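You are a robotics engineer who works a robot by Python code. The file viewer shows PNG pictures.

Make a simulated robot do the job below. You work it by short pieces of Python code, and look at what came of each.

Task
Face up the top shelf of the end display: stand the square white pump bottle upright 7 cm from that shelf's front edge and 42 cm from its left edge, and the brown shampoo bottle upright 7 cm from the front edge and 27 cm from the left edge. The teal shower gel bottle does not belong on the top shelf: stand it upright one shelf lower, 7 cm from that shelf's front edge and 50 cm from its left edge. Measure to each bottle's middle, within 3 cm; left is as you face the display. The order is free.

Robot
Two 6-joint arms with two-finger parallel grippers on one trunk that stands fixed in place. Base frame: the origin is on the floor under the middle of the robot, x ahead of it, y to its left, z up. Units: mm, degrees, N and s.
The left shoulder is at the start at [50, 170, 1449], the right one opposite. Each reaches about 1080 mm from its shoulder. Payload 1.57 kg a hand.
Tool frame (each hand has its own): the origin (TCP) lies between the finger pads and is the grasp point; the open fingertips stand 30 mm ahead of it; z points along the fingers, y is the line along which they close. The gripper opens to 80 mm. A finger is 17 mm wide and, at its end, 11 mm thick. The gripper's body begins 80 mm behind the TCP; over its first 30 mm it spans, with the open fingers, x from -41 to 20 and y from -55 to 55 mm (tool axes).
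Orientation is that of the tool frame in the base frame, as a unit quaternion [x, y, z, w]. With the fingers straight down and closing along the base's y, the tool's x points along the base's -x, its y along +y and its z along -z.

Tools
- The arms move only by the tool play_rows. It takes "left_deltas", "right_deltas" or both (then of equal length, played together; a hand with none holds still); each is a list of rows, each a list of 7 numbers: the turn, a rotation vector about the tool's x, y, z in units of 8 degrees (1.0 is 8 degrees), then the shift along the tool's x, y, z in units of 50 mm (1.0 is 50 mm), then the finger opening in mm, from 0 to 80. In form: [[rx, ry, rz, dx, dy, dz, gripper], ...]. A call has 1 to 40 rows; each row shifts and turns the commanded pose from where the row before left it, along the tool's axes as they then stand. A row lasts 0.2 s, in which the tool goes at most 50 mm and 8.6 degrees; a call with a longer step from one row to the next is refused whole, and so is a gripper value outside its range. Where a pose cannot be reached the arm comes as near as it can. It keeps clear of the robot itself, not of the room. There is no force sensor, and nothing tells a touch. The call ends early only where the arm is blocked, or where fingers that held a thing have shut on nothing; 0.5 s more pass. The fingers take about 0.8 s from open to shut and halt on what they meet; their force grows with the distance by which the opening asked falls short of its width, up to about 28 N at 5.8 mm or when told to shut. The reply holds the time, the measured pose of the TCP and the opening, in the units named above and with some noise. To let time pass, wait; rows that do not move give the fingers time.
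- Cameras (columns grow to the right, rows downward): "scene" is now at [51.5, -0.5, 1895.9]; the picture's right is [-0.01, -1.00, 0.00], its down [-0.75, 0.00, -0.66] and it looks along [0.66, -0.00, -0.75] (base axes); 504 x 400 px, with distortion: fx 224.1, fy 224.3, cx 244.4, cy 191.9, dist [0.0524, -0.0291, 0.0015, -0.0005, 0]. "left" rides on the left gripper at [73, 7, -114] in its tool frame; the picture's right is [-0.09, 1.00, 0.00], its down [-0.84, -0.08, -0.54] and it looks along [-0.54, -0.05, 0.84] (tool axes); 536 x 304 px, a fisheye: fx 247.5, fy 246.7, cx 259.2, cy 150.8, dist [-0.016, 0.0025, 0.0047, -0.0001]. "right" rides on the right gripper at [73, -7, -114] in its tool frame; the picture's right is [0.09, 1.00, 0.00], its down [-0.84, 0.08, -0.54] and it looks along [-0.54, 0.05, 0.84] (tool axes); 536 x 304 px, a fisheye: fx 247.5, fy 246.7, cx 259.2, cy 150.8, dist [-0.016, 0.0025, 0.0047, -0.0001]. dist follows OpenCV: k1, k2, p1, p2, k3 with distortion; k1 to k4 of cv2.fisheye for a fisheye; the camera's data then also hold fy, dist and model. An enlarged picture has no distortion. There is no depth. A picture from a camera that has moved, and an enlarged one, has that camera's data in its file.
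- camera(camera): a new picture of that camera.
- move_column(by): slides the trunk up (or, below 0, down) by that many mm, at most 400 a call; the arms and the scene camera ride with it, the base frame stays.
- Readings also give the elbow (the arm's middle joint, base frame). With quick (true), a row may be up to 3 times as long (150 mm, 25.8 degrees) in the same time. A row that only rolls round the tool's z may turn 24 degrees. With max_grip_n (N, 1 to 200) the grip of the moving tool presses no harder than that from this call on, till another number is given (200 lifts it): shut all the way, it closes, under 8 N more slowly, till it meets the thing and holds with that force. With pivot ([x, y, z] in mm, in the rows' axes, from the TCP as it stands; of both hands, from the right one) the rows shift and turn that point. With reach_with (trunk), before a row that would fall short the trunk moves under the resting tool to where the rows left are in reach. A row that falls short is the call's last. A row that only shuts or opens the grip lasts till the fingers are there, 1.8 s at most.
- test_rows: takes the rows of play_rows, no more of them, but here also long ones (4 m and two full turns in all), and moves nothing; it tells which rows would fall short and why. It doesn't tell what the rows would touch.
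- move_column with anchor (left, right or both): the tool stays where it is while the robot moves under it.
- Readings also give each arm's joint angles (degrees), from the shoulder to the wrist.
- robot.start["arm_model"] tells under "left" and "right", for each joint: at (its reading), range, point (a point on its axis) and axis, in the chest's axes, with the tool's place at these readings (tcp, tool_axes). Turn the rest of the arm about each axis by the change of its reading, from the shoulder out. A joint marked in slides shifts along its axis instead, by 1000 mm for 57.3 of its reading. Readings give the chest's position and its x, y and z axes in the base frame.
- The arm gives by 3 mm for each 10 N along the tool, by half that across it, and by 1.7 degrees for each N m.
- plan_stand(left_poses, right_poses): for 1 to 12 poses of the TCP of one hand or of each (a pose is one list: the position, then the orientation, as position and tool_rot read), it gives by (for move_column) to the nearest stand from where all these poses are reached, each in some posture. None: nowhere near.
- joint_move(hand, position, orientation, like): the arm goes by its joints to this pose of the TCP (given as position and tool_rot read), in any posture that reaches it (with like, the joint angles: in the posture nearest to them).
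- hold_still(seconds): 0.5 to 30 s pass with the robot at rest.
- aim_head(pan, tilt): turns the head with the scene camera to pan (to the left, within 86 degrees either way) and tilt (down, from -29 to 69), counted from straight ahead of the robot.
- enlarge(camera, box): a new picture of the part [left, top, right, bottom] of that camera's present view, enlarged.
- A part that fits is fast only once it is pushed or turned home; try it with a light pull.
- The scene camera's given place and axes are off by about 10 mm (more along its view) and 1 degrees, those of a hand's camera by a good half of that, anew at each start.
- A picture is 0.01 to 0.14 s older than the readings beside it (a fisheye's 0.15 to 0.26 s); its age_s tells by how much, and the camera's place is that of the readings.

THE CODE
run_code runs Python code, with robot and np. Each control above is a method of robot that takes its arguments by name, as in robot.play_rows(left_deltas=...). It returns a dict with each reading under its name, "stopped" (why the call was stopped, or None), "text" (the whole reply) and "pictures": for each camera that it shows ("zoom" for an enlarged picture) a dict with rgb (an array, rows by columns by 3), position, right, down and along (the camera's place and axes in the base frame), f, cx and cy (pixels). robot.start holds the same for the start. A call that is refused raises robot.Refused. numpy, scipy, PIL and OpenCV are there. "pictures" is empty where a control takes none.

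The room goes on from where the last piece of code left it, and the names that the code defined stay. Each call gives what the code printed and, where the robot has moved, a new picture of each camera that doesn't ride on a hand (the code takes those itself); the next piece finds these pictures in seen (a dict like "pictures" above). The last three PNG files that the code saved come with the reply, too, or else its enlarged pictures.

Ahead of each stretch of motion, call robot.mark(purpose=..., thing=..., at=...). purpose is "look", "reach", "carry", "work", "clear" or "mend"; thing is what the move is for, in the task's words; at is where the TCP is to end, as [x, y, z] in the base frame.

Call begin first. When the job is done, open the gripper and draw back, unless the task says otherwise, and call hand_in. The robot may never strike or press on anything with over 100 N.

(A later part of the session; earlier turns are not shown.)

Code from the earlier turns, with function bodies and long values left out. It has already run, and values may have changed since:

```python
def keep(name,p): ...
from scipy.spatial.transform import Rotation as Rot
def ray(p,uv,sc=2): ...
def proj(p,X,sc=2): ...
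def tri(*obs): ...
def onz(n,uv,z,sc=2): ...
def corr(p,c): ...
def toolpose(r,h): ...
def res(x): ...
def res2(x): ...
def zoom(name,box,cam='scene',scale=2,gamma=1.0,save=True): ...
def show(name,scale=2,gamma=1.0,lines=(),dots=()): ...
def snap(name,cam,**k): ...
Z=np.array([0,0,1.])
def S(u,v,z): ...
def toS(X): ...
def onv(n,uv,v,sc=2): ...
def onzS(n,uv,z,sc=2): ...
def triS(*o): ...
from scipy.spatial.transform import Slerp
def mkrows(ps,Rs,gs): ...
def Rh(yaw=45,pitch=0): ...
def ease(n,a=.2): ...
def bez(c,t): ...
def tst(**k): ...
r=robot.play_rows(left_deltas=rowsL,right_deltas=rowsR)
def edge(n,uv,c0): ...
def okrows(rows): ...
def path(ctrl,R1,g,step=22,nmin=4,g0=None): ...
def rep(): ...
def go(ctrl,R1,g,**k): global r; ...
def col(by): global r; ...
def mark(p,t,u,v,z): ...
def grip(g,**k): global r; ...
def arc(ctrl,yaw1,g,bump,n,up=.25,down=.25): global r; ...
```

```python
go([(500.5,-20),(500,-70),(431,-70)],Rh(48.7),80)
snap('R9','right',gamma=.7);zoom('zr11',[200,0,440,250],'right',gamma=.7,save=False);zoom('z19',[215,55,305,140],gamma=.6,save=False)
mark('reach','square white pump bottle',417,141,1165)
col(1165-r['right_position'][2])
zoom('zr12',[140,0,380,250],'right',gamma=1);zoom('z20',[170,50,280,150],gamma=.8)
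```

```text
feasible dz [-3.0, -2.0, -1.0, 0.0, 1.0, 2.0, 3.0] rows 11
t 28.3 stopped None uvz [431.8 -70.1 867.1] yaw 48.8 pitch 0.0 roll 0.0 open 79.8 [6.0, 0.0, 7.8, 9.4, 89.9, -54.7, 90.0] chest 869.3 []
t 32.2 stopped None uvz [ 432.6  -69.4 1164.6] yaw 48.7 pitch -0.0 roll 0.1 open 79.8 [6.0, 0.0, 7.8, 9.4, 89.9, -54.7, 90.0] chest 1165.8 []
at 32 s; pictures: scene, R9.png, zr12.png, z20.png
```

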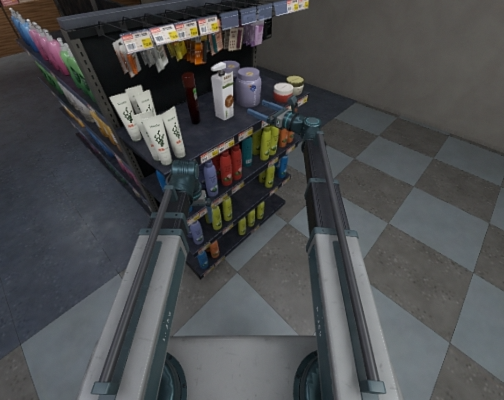

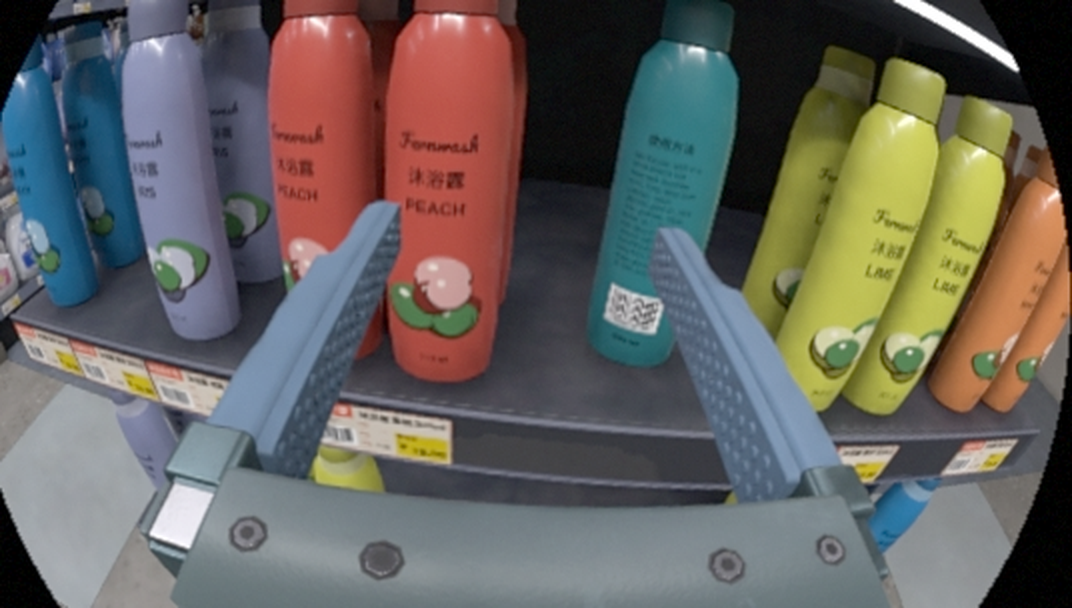

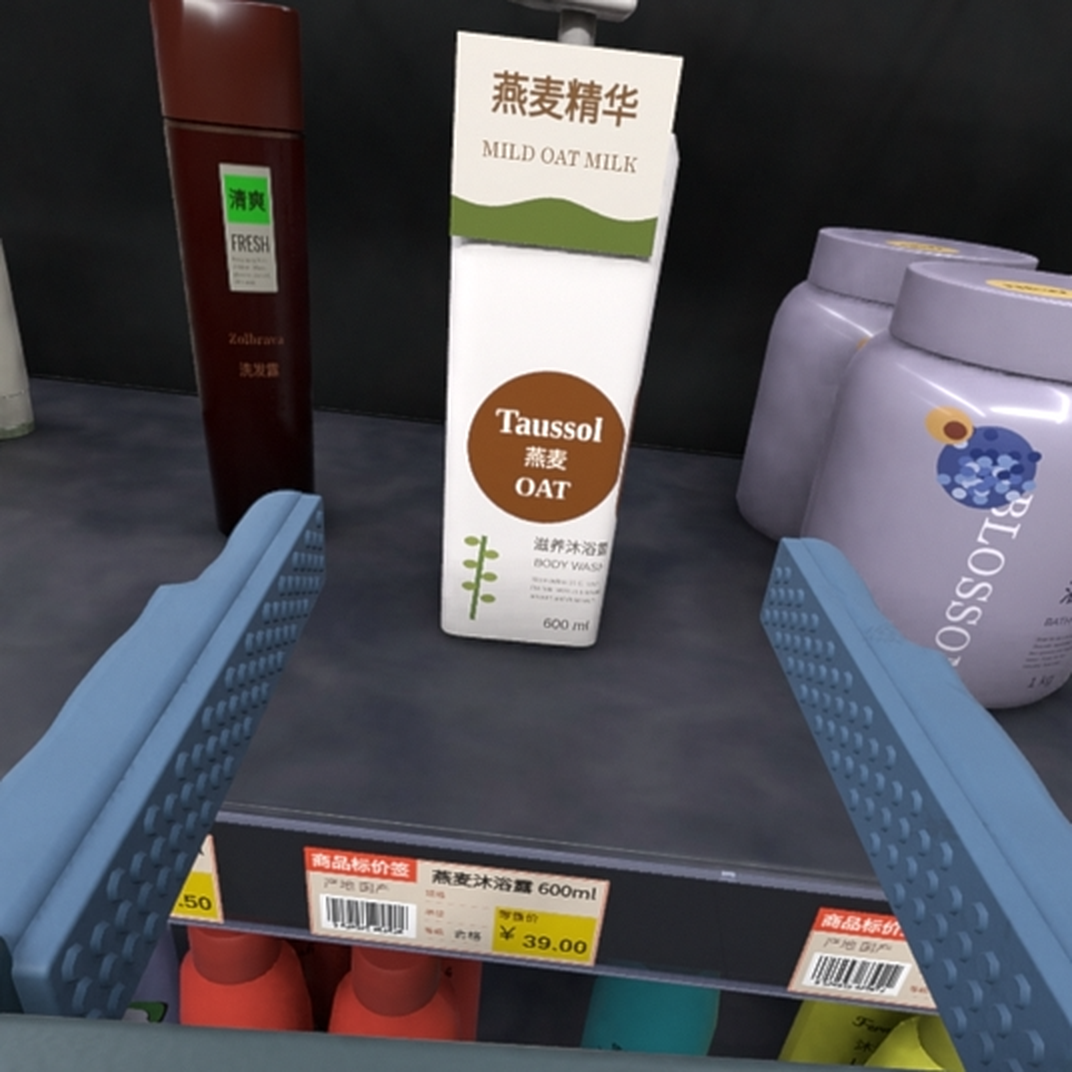

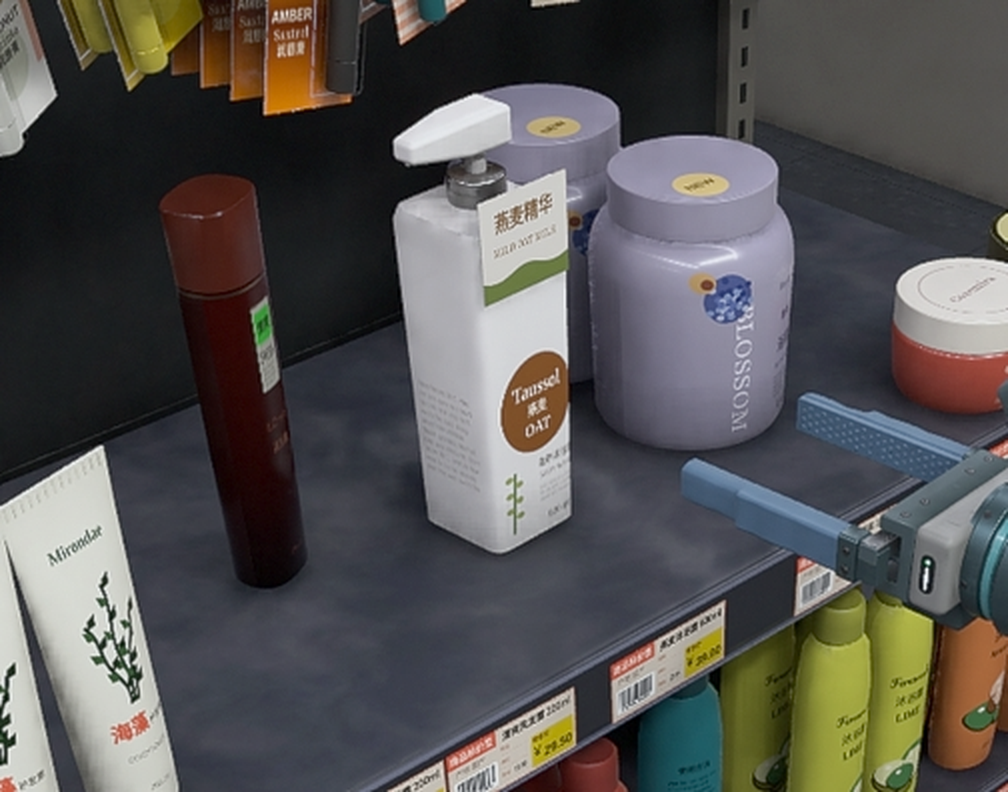

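```python
for n,uv in [('zr12',(447,340)),('zr12',(644,340)),('zr12',(441,620)),('zr12',(599,630)),('z20',(405,320)),('z20',(568,320))]:print(n,edge(n,uv,(417,141)), onv(n,uv,115))
print('card',triS(('zr12',(458,32)),('z20',(477,203))),triS(('zr12',(683,57)),('z20',(566,168))),triS(('zr12',(450,235)),('z20',(485,307))),triS(('zr12',(652,257)),('z20',(568,269))))
print('base',[onzS('z20',uv,1055) for uv in((429,519),(499,555),(571,517))],[onzS('zr12',uv,1054) for uv in((443,635),(596,647))])
print('teal text now',triS(('R9',(672,145)),('z18',(410,322))))
```

```text
zr12 {'view': -8, 'off': -34.9, 'z': 1164} [ 385.6  115.  1168.2]
zr12 {'view': 4, 'off': 34.8, 'z': 1171} [ 450.1  115.  1175.4]
zr12 {'view': -8, 'off': -32.5, 'z': 1050} [ 387.9  115.  1062. ]
zr12 {'view': 4, 'off': 35.4, 'z': 1053} [ 450.6  115.  1066. ]
z20 {'view': 37, 'off': -43.3, 'z': 1177} [ 342.9  115.  1206.3]
z20 {'view': 42, 'off': 45.0, 'z': 1174} [ 454.1  115.  1171.2]
card (array([ 387.2,  106. , 1251.3]), [1.7, 1.7]) (array([ 448.7,  107.4, 1251.5]), [1.6, 1.6]) (array([ 387. ,  104.7, 1201.3]), [0.9, 0.9]) (array([ 448.4,  107.6, 1201.5]), [0.9, 0.9])
base [array([ 389.7,  173.4, 1055. ]), array([ 392.1,  113.8, 1055. ]), array([ 450.7,  115.1, 1055. ])] [array([ 388.7,  117. , 1054. ]), array([ 451. ,  122.2, 1054. ])]
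teal text now (array([490.2,  47.8, 885.9]), [0.6, 0.6])
at 32 s; pictures: none, as the robot has not moved
```

```python
print('papaya card',triS(('z10',(443,162)),('zr6',(728,403))),'pump top',onv('z20',(485,101),143))
go([(417,142)],Rh(47.7),80)
snap('R10','right',gamma=.8)
grip(0)
snap('R11','right',gamma=.8);zoom('z21',[170,50,280,150],gamma=.8)
```

```text
papaya card (array([ 433.2,  212.8, 1289.7]), [0.5, 0.5]) pump top [ 428.7  143.  1280.7]
feasible dz [-3.0, -2.0, -1.0, 0.0, 1.0, 2.0, 3.0] rows 13
t 35.2 stopped None uvz [ 416.2  141.7 1165.6] yaw 47.5 pitch -0.1 roll -0.1 open 79.8 [-6.2, 0.0, 11.7, 13.3, 90.0, -41.1, 90.1] chest 1165.8 []
t 36.5 stopped None uvz [ 416.7  141.6 1165.9] yaw 47.5 pitch -0.0 roll -0.4 open 66.2 [-6.2, 0.0, 11.7, 13.3, 90.0, -41.3, 90.2] chest 1165.8 []
at 37 s; pictures: scene, R10.png, R11.png, z21.png
```

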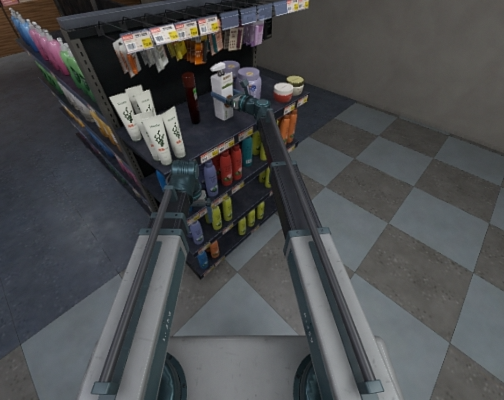

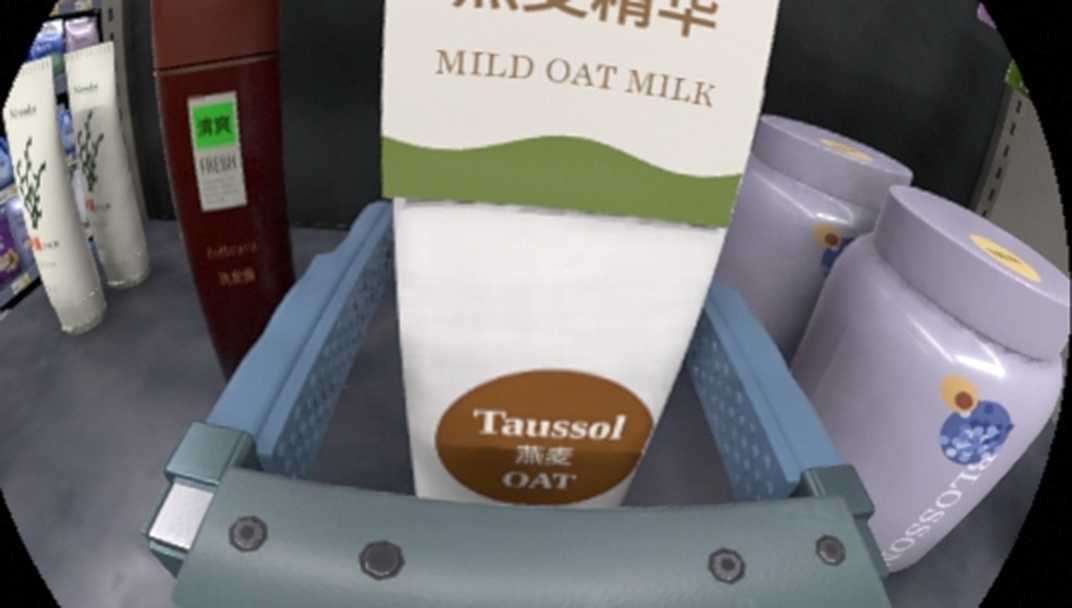

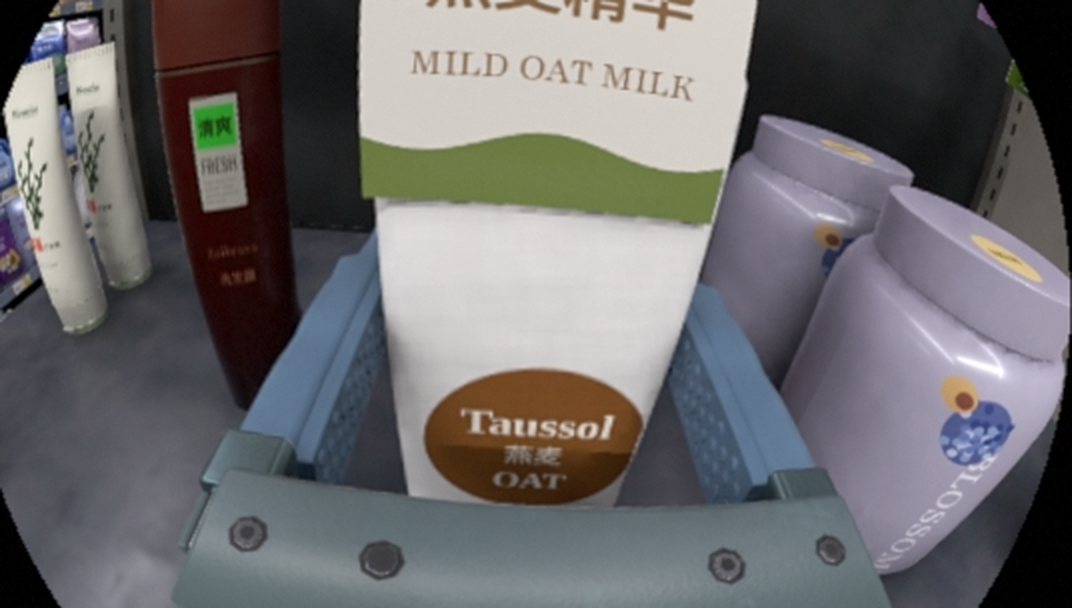

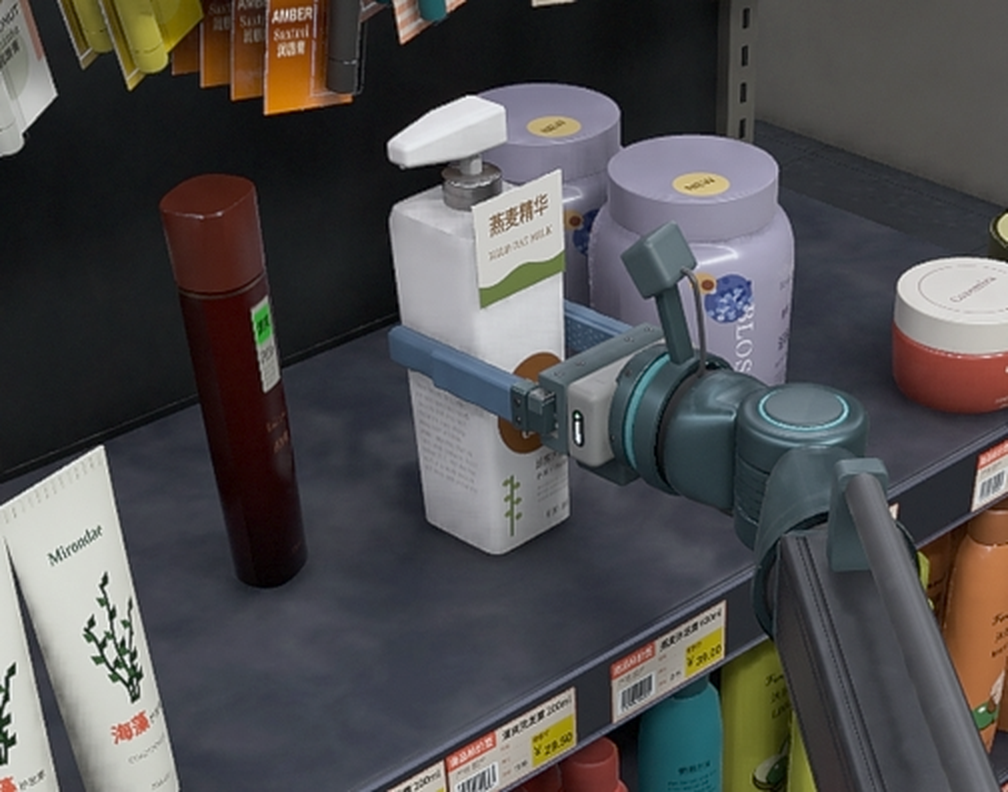

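```python
def hop(ctrl,yaw1,bump,n,g=0):
    global r
    p0,R0=toolpose(r,'right');c=[p0*[1,1,0]]+[S(u,v,0) for u,v in ctrl];T=np.r_[0,ease(n,.4),1]
    B=np.ones(len(T));B[:2]=[0,.55];B[-3:]=[.8,.35,0]
    Rb=Slerp([0,1],Rot.from_matrix([R0,Rh(yaw1)]))(np.clip(T,0,1)).as_matrix()
    Rs=[R@Rot.from_rotvec([0,np.radians(bump*b),0]).as_matrix() for R,b in zip(Rb,B)]
    wz=p0[2]-220*R0[2,2];ps=[bez(c,t)+Z*(wz+220*R[2,2]) for t,R in zip(T,Rs)]
    mk=lambda dz:mkrows([p+Z*dz*t for p,t in zip(ps,T)],Rs,g)
    ok=[float(dz) for dz in np.arange(-7,7.1,1) if okrows(mk(dz))];print(ok);assert ok
    r=robot.play_rows(right_deltas=mk(float(np.median(ok))));rep()
    assert not r['stopped'] and 'out of reach' not in r['text']
mark('carry','square white pump bottle',420,68,1165)
hop([(420,68)],45,3.2,7)
snap('R12','right',gamma=.8);zoom('z22',[170,50,280,150],gamma=.8)
```

```text
[-3.0, -2.0, -1.0, 0.0, 1.0, 2.0, 3.0, 4.0]
t 38.8 stopped None uvz [ 420.4   66.  1164.2] yaw 45.3 pitch 0.2 roll 0.2 open 66.2 [-3.1, 0.0, 10.0, 11.5, 90.3, -42.1, 89.4] chest 1166.1 []
at 39 s; pictures: scene, R12.png, z22.png
```

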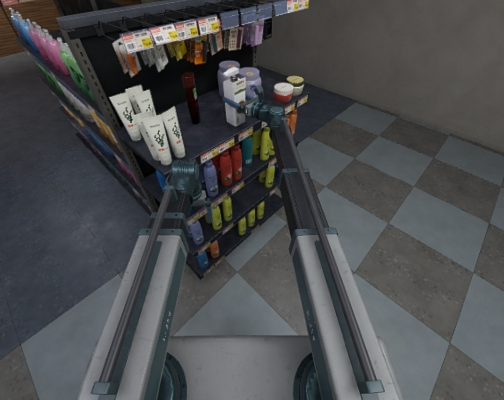

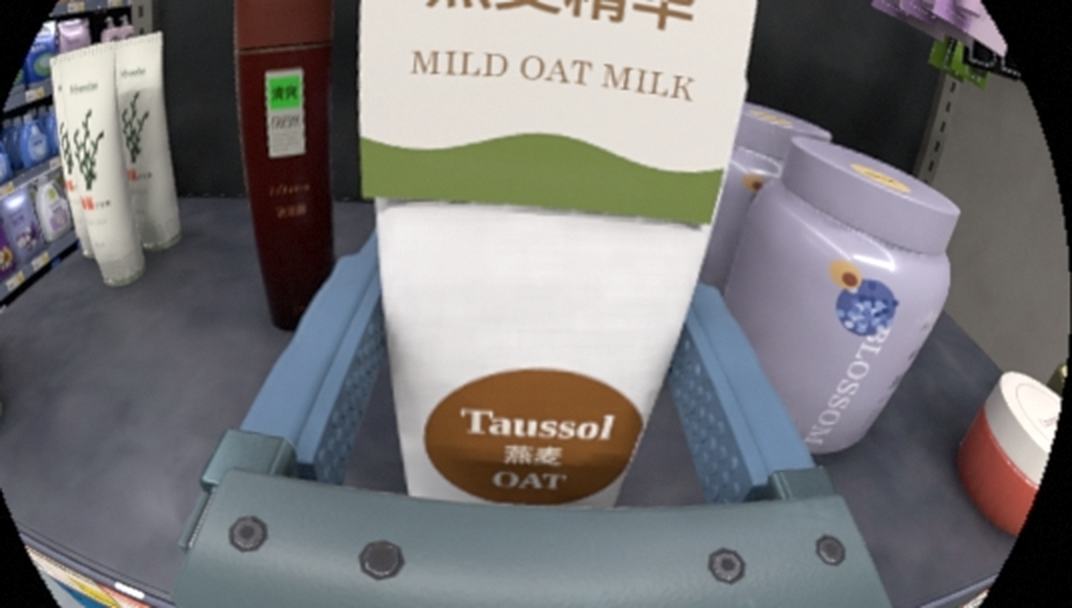

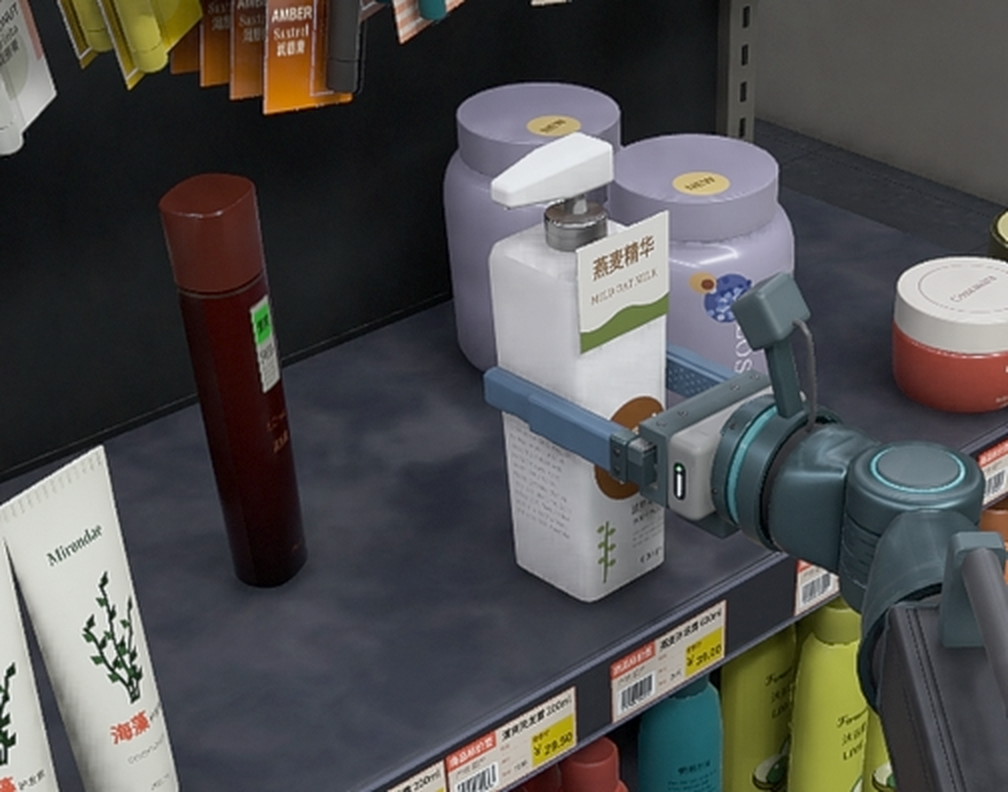

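```python
ctrl=[(420.4,-10),(420.4,-40),(420.4,-55),(420.4,-65),(291,-75),(291,-55),(291,-30),(291,70)]
c=[np.array([420.4,66.])]+[np.array(x) for x in ctrl]
def rectd(a,b):
    dx=max(a[0]-b[1],b[0]-a[1],0);dy=max(a[2]-b[3],b[2]-a[3],0);return np.hypot(dx,dy)
Wb=(386.5,454.5,33,101)
cl=[]
for t in np.linspace(0,1,21):
    u,v=bez(c,t);d=min(rectd((u-55,u-40,v-80,v+30),Wb),rectd((u+40,u+55,v-80,v+30),Wb));cl.append((u,v,d))
print(np.array(cl).T);assert min(x[2] for x in cl)>5
mark('clear','square white pump bottle',420,-20,1165)
grip(80)
mark('reach','brown shampoo bottle',291,194,1165)
go(ctrl,Rh(45),80,step=20)
zoom('zr13',[150,0,390,250],'right',gamma=.6);zoom('z23',[165,55,265,145],gamma=.6)
```

```text
[[420.4 420.4 420.3 420.  419.1 416.9 412.9 406.7 397.9 386.7 373.4 358.7 343.5 329.  316.1 305.7 298.3 293.8 291.7 291.  291. ]
 [ 66.   38.6  16.5  -1.4 -15.8 -27.5 -36.9 -44.5 -50.3 -54.6 -57.3 -58.3 -57.5 -54.5 -49.1 -40.8 -29.  -13.2   7.7  34.8  70. ]
 [  5.9   5.9   5.8   7.1  19.4  30.6  39.9  47.5  53.3  57.6  60.3  61.3  60.5  57.6  54.3  50.8  46.1  41.1  39.8  40.5  40.5]]
t 39.5 stopped None uvz [ 420.4   66.2 1164.2] yaw 45.2 pitch -0.0 roll 0.0 open 79.9 [-3.1, 0.0, 10.0, 11.5, 90.1, -42.1, 89.7] chest 1165.6 []
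feasible dz [-4.0, -3.0, -2.0, -1.0, 0.0, 1.0, 2.0, 3.0, 4.0] rows 23
t 44.6 stopped None uvz [ 291.7   72.3 1164.5] yaw 45.2 pitch -0.0 roll 0.1 open 79.9 [-11.2, 0.0, 7.9, 9.3, 89.9, -33.9, 89.9] chest 1165.5 []
at 45 s; pictures: scene, zr13.png, z23.png
```

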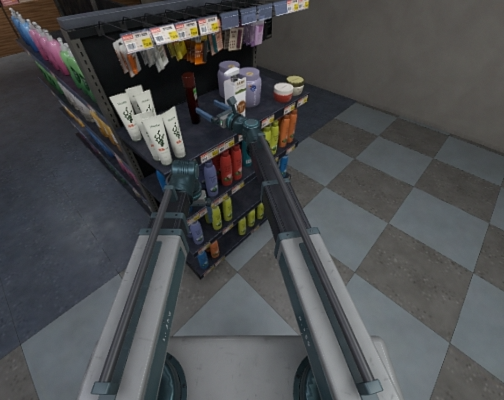

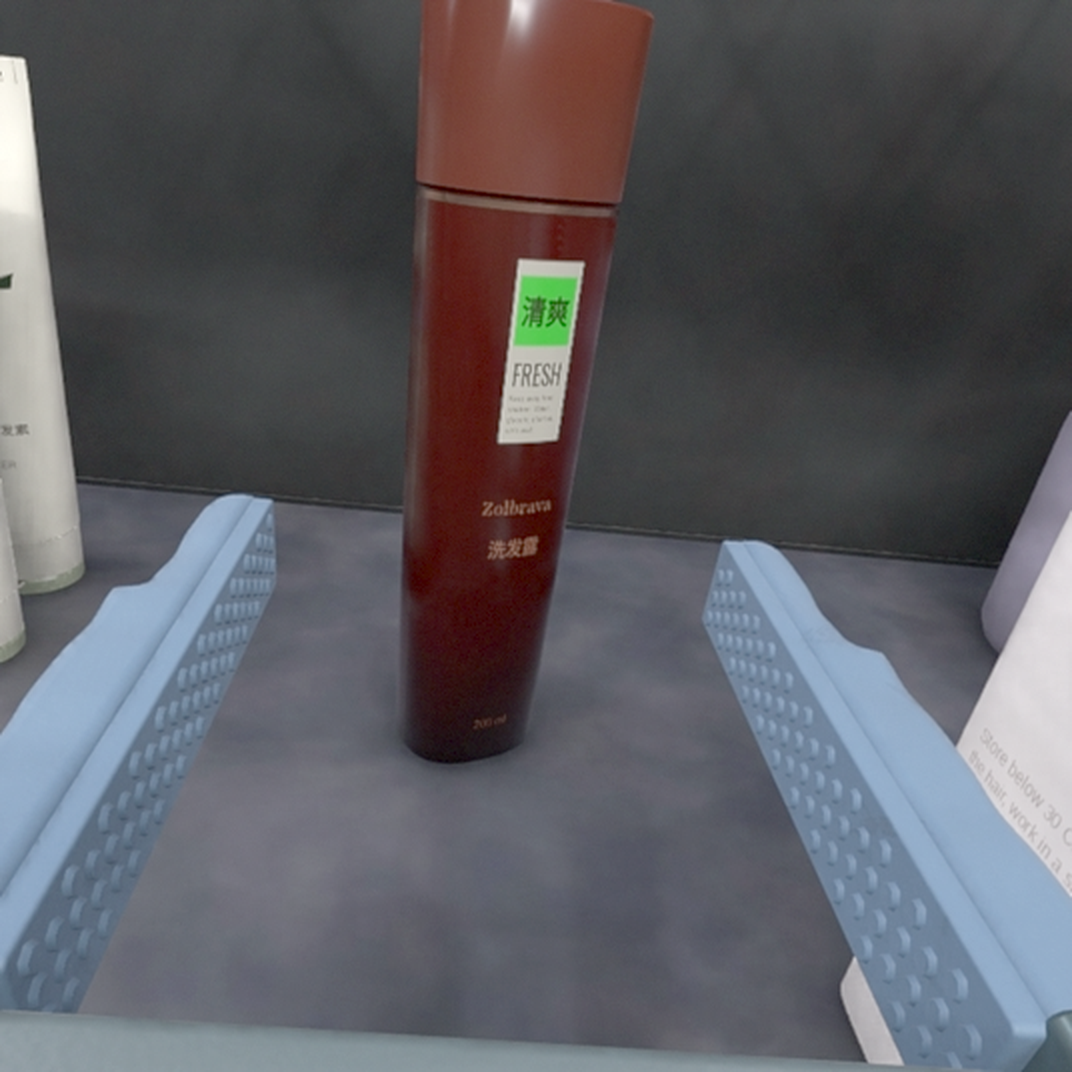

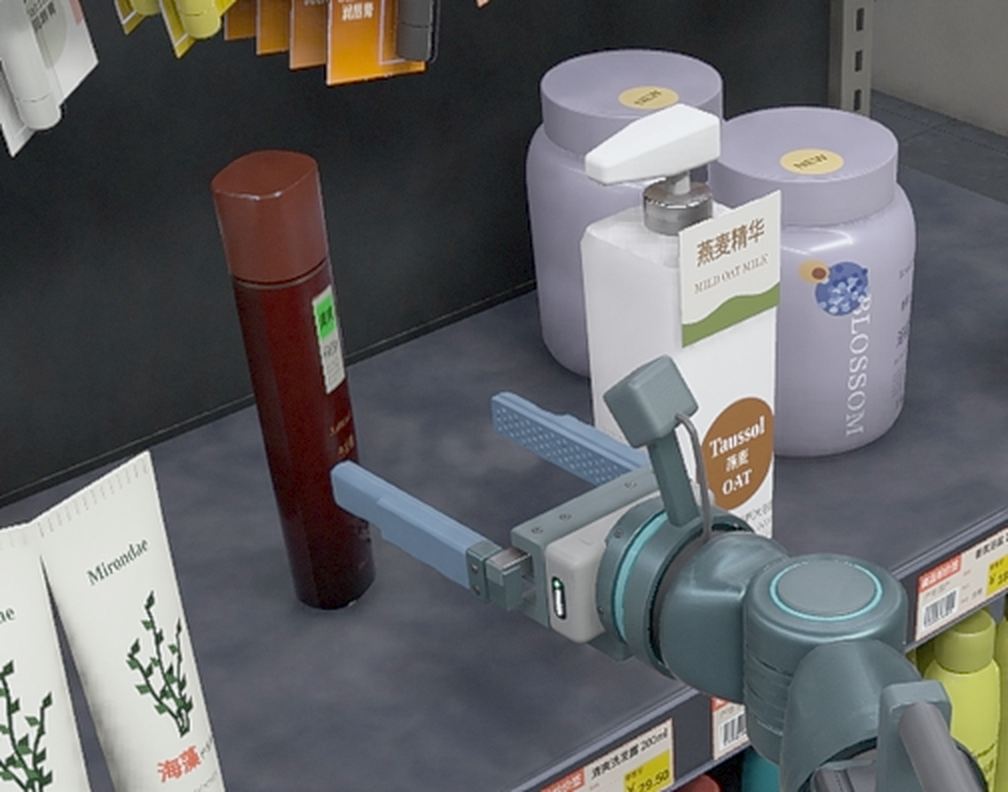

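```python
for n,uv in [('zr13',(406,420)),('zr13',(583,430)),('z23',(255,400)),('z23',(350,380))]:print(n,edge(n,uv,(291,194)))
print('text',triS(('zr13',(514,547)),('z23',(347,447))),'label',triS(('zr13',(519,260)),('z23',(312,303))),triS(('zr13',(585,262)),('z23',(332,286))))
```

```text
zr13 {'view': -4, 'off': -26.8, 'z': 1162}
zr13 {'view': 8, 'off': 22.3, 'z': 1165}
z23 {'view': 30, 'off': -23.5, 'z': 1159}
z23 {'view': 33, 'off': 22.3, 'z': 1163}
text (array([ 297.1,  174.3, 1136.1]), [0.6, 0.6]) label (array([ 290.1,  173.7, 1207.5]), [1.0, 1.0]) (array([ 306.2,  180.2, 1208.1]), [1.3, 1.3])
at 45 s; pictures: none, as the robot has not moved
```

```python
go([(290,193)],Rh(48),80)
grip(0)
snap('R13','right',gamma=.7);zoom('z24',[165,55,265,145],gamma=.6)
```

```text
feasible dz [-2.0, -1.0, 0.0, 1.0, 2.0, 3.0, 4.0] rows 8
t 46.5 stopped None uvz [ 289.9  193.3 1164.7] yaw 47.4 pitch -0.1 roll 0.3 open 79.9 [-15.6, 0.0, 11.0, 12.4, 90.0, -31.8, 89.5] chest 1165.5 []
t 48.1 stopped None uvz [ 290.7  193.1 1165.8] yaw 47.6 pitch -0.1 roll 0.2 open 49.1 [-15.5, 0.0, 11.0, 12.4, 90.0, -32.2, 89.8] chest 1165.6 []
at 48 s; pictures: scene, R13.png, z24.png
```

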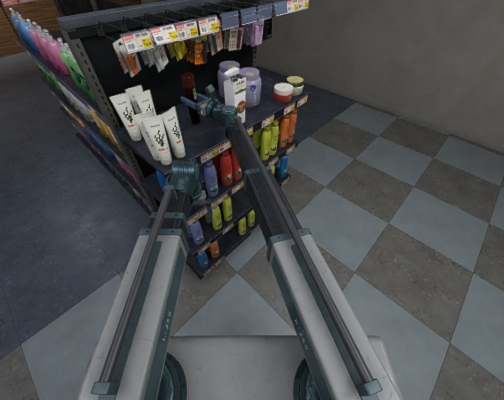

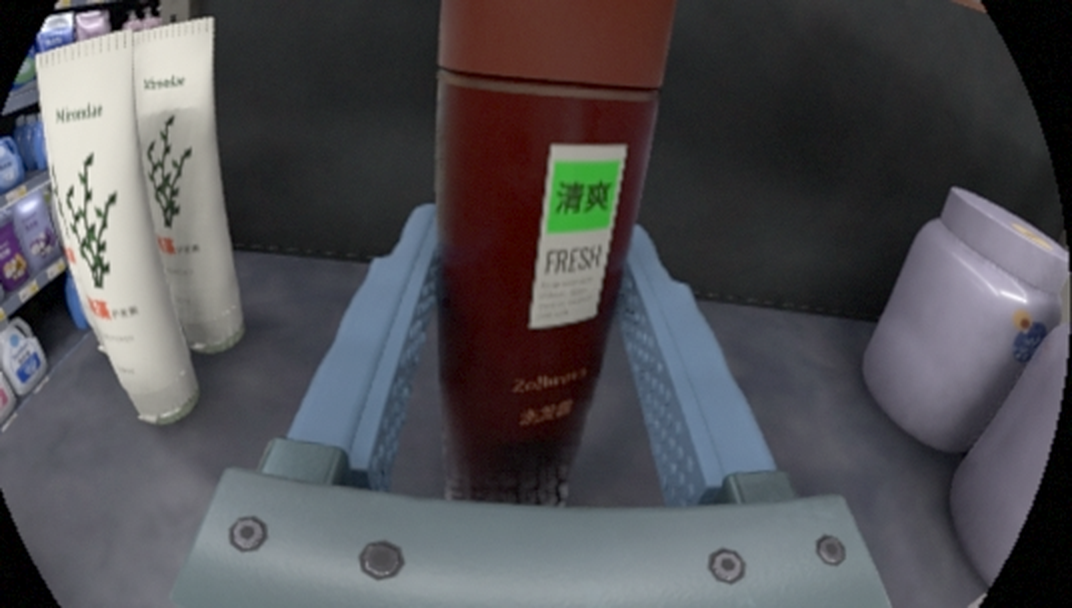

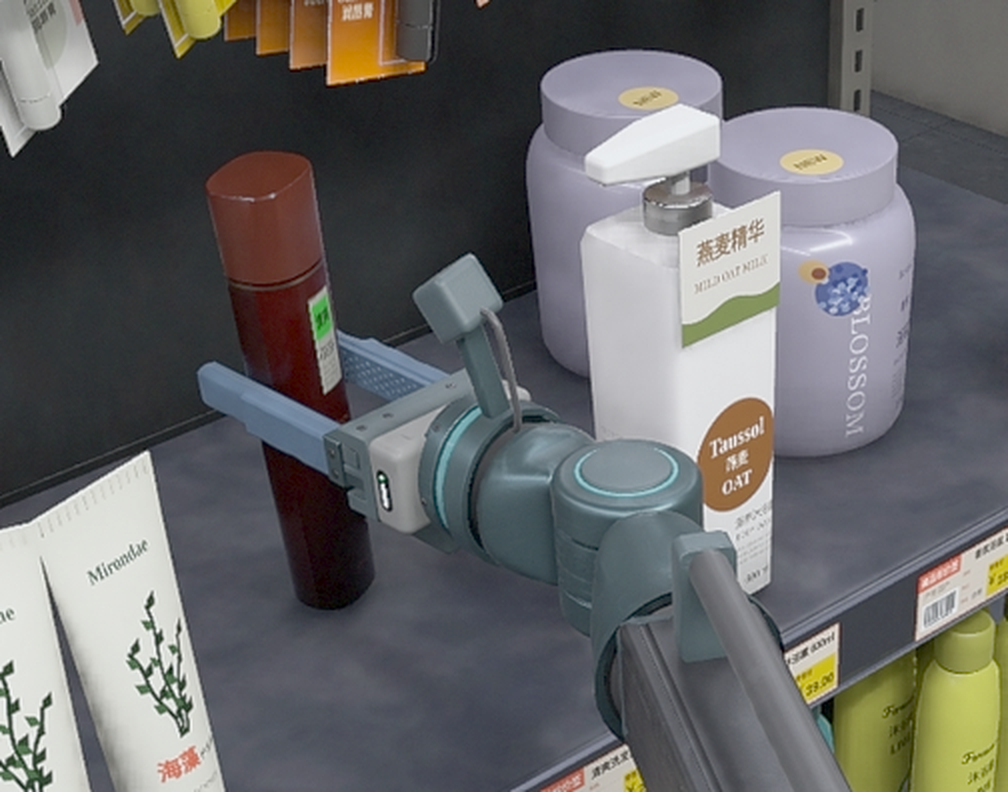

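```python
mark('carry','brown shampoo bottle',270,70,1165)
hop([(270,70)],33,3.0,9)
snap('R14','right',gamma=.7);zoom('z25',[165,65,265,155],gamma=.6)
```

```text
[-3.0, -2.0, -1.0, 0.0, 1.0, 2.0, 3.0, 4.0]
t 50.7 stopped None uvz [ 270.    70.1 1165.7] yaw 33.1 pitch 0.3 roll -0.2 open 49.1 [-16.1, 0.0, 7.0, 8.3, 91.2, -16.9, 88.9] chest 1165.5 []
at 51 s; pictures: scene, R14.png, z25.png
```

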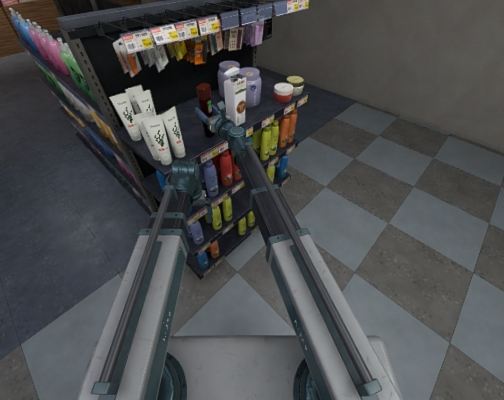

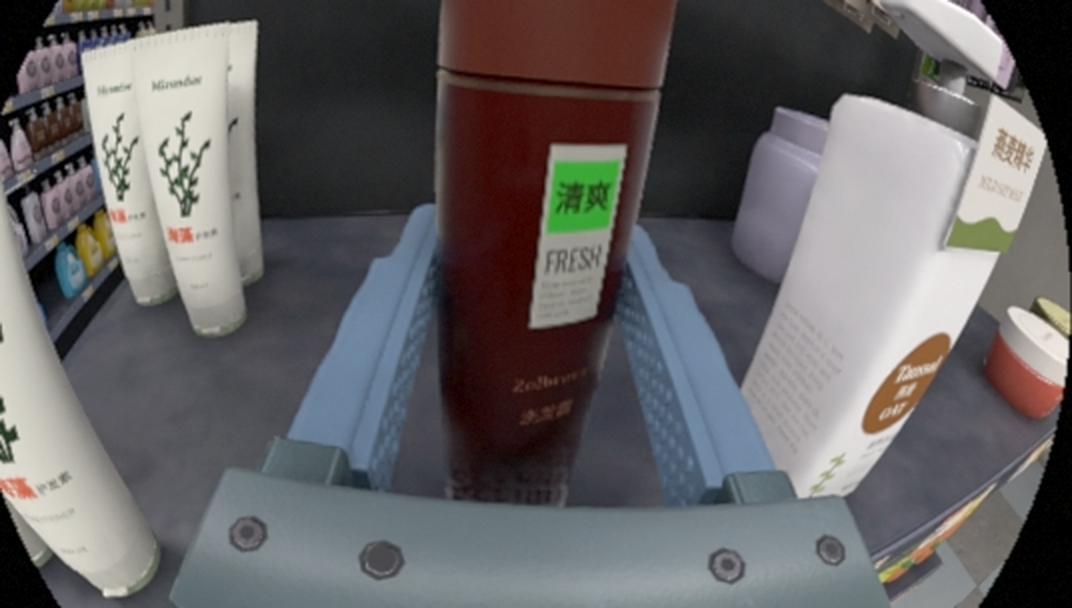

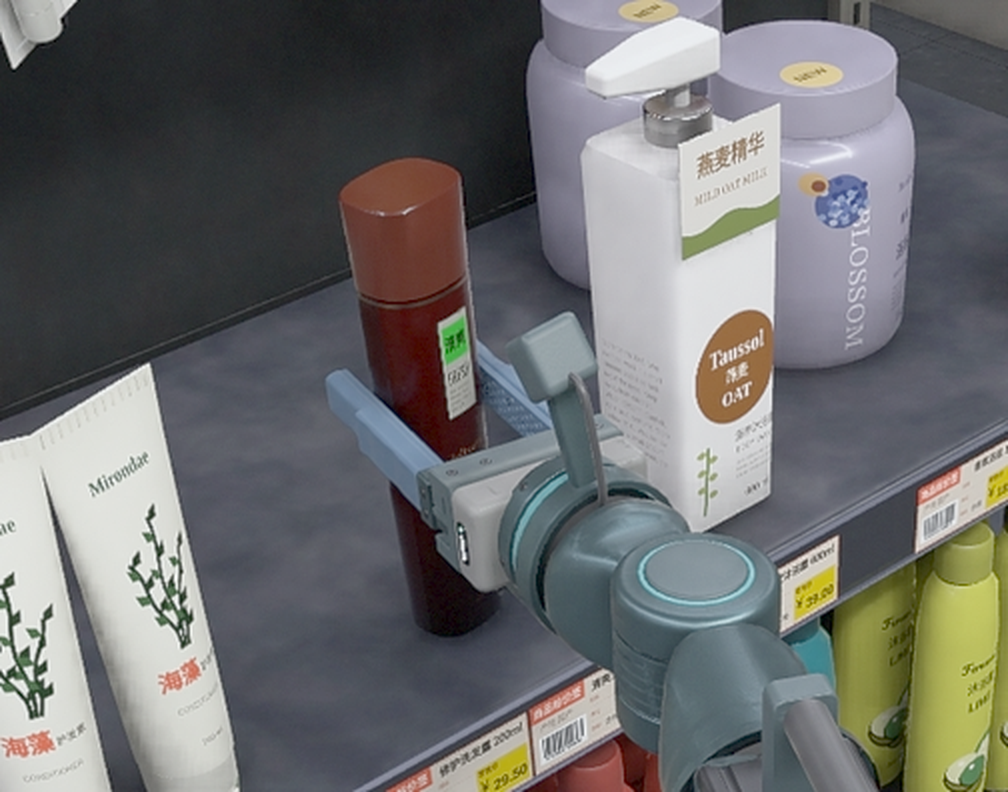

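```python
mark('clear','brown shampoo bottle',270,-125,1165)
grip(80)
go([(253,-10),(245,-60),(270,-125)],Rh(33),80)
snap('R15','right',gamma=.7,);zoom('zr14',[170,0,410,230],'right',gamma=.7);zoom('z26',[150,50,300,185],gamma=.6)
```

```text
t 52.1 stopped None uvz [ 269.9   70.4 1165.2] yaw 33.2 pitch 0.1 roll -0.1 open 80.1 [-16.2, 0.0, 7.0, 8.3, 90.5, -16.9, 89.6] chest 1165.5 []
feasible dz [-4.0, -3.0, -2.0, -1.0, 0.0, 1.0, 2.0, 3.0] rows 13
t 55.0 stopped None uvz [ 269.4 -126.7 1166.3] yaw 33.1 pitch -0.1 roll -0.1 open 80.1 [-5.3, 0.0, 2.4, 3.6, 90.0, -27.8, 90.1] chest 1165.5 []
at 55 s; pictures: scene, R15.png, zr14.png, z26.png
```

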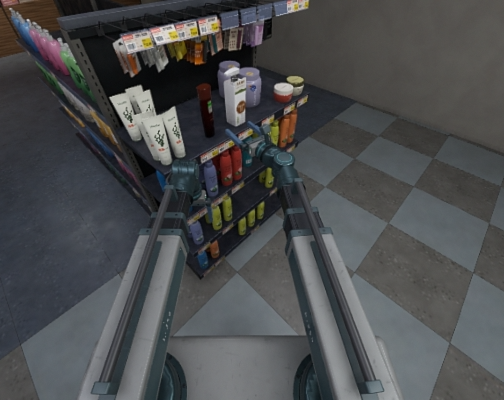

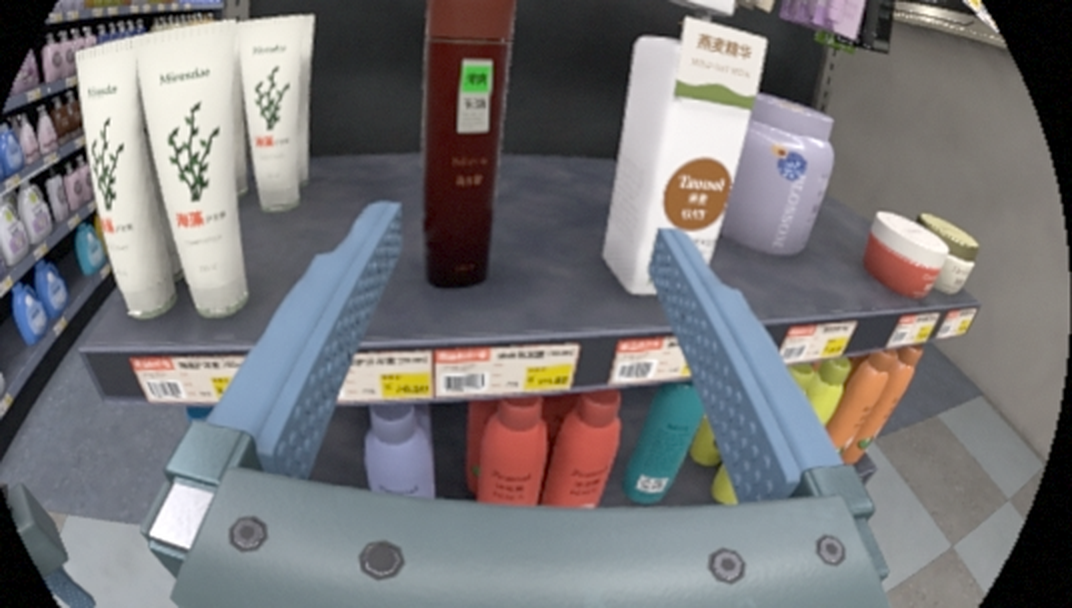

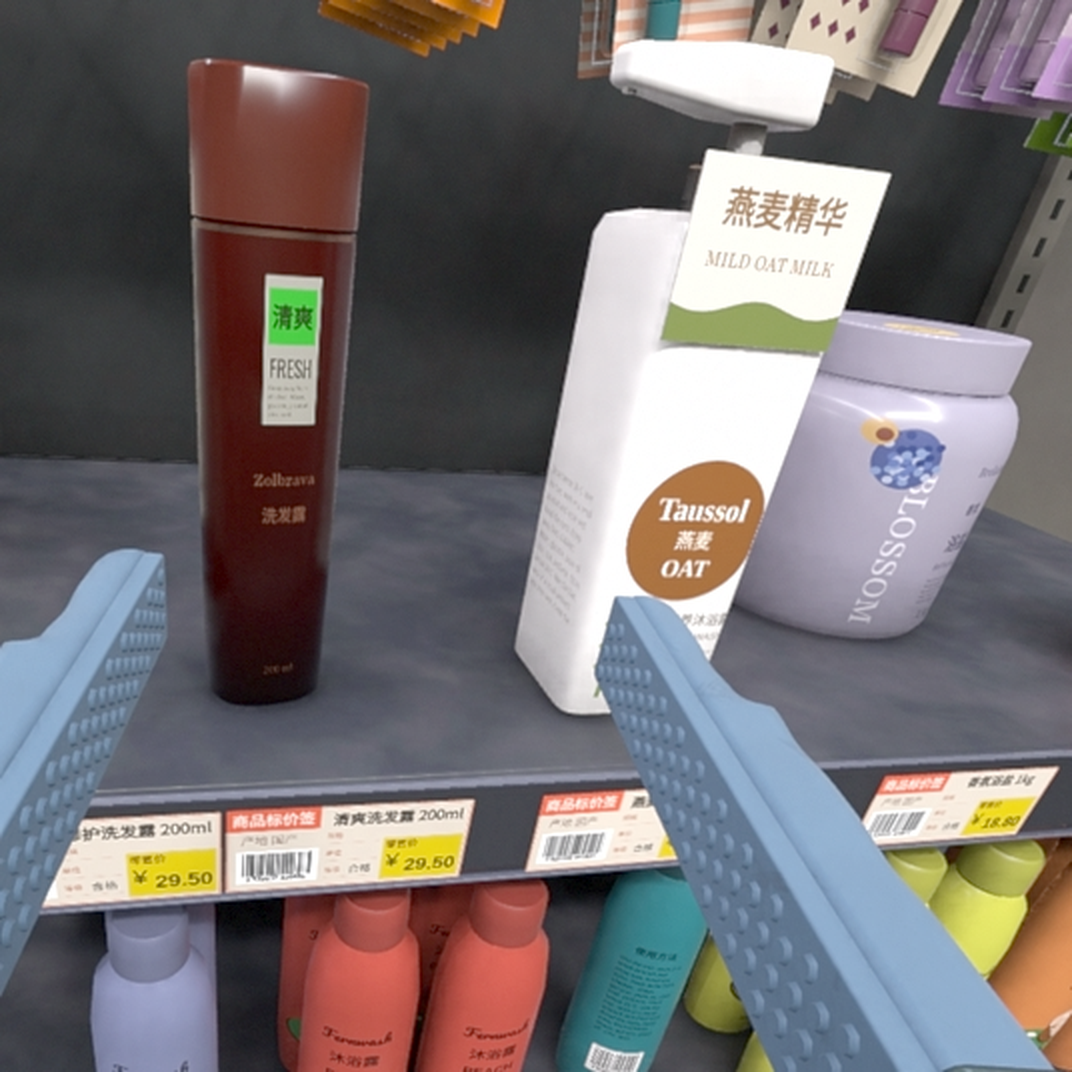

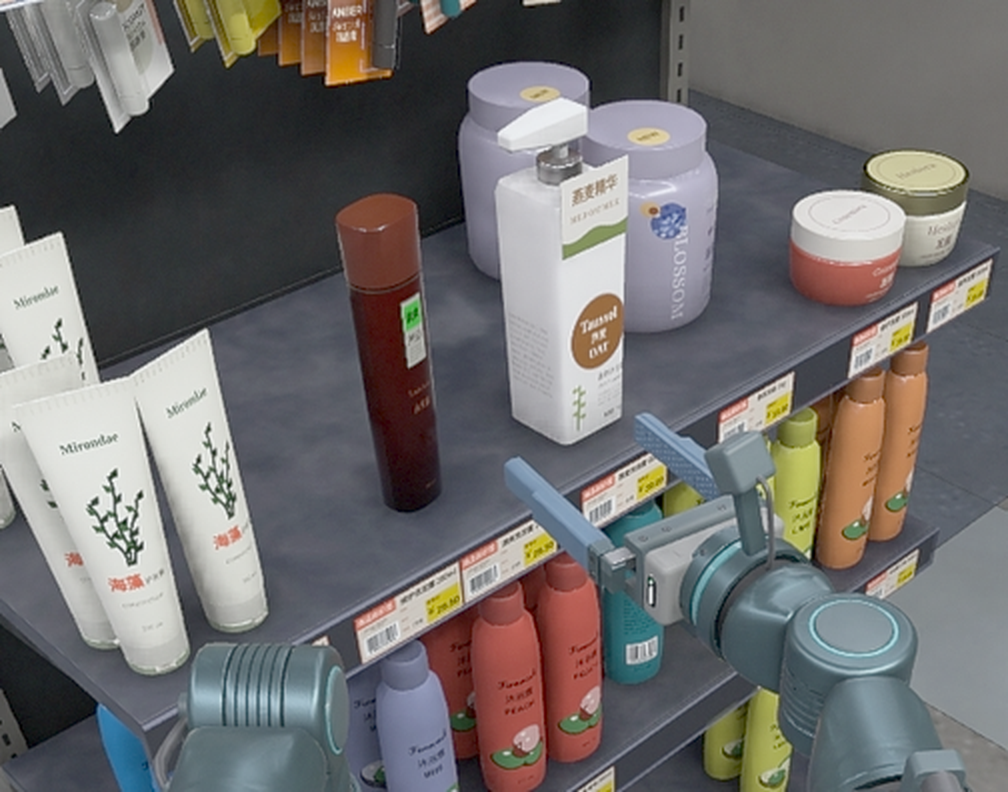

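```python
print('corner',triS(('z26',(143,727)),('R15',(80,349))))
a=onzS('z26',(514,417),1055);b=onzS('z26',(622,415),1055);print('white base centre',(a+b)/2)
print('brown top',onzS('z26',(377,213),1257.7),[edge(n,uv,(270,70)) for n,uv in (('zr14',(197,400)),('zr14',(345,400)),('z26',(364,370)),('z26',(431,360)))])
print('teal barcode TL',triS(('zr14',(592,1044)),('z26',(626,645))),'was (390.2,41.8) with centre (412,55)')
```

```text
corner (array([   0.2,    0.1, 1051.3]), [1.3, 1.3])
white base centre [ 423.8   69.4 1055. ]
brown top [ 269.9   70.2 1257.7] [{'view': 2, 'off': -25.8, 'z': 1164}, {'view': 11, 'off': 24.6, 'z': 1168}, {'view': 34, 'off': -22.4, 'z': 1156}, {'view': 37, 'off': 22.7, 'z': 1159}]
teal barcode TL (array([477.8,  56.5, 798.7]), [0.7, 0.7]) was (390.2,41.8) with centre (412,55)
at 55 s; pictures: none, as the robot has not moved
```

Request:
hand_in()

```text
Handed in.
```

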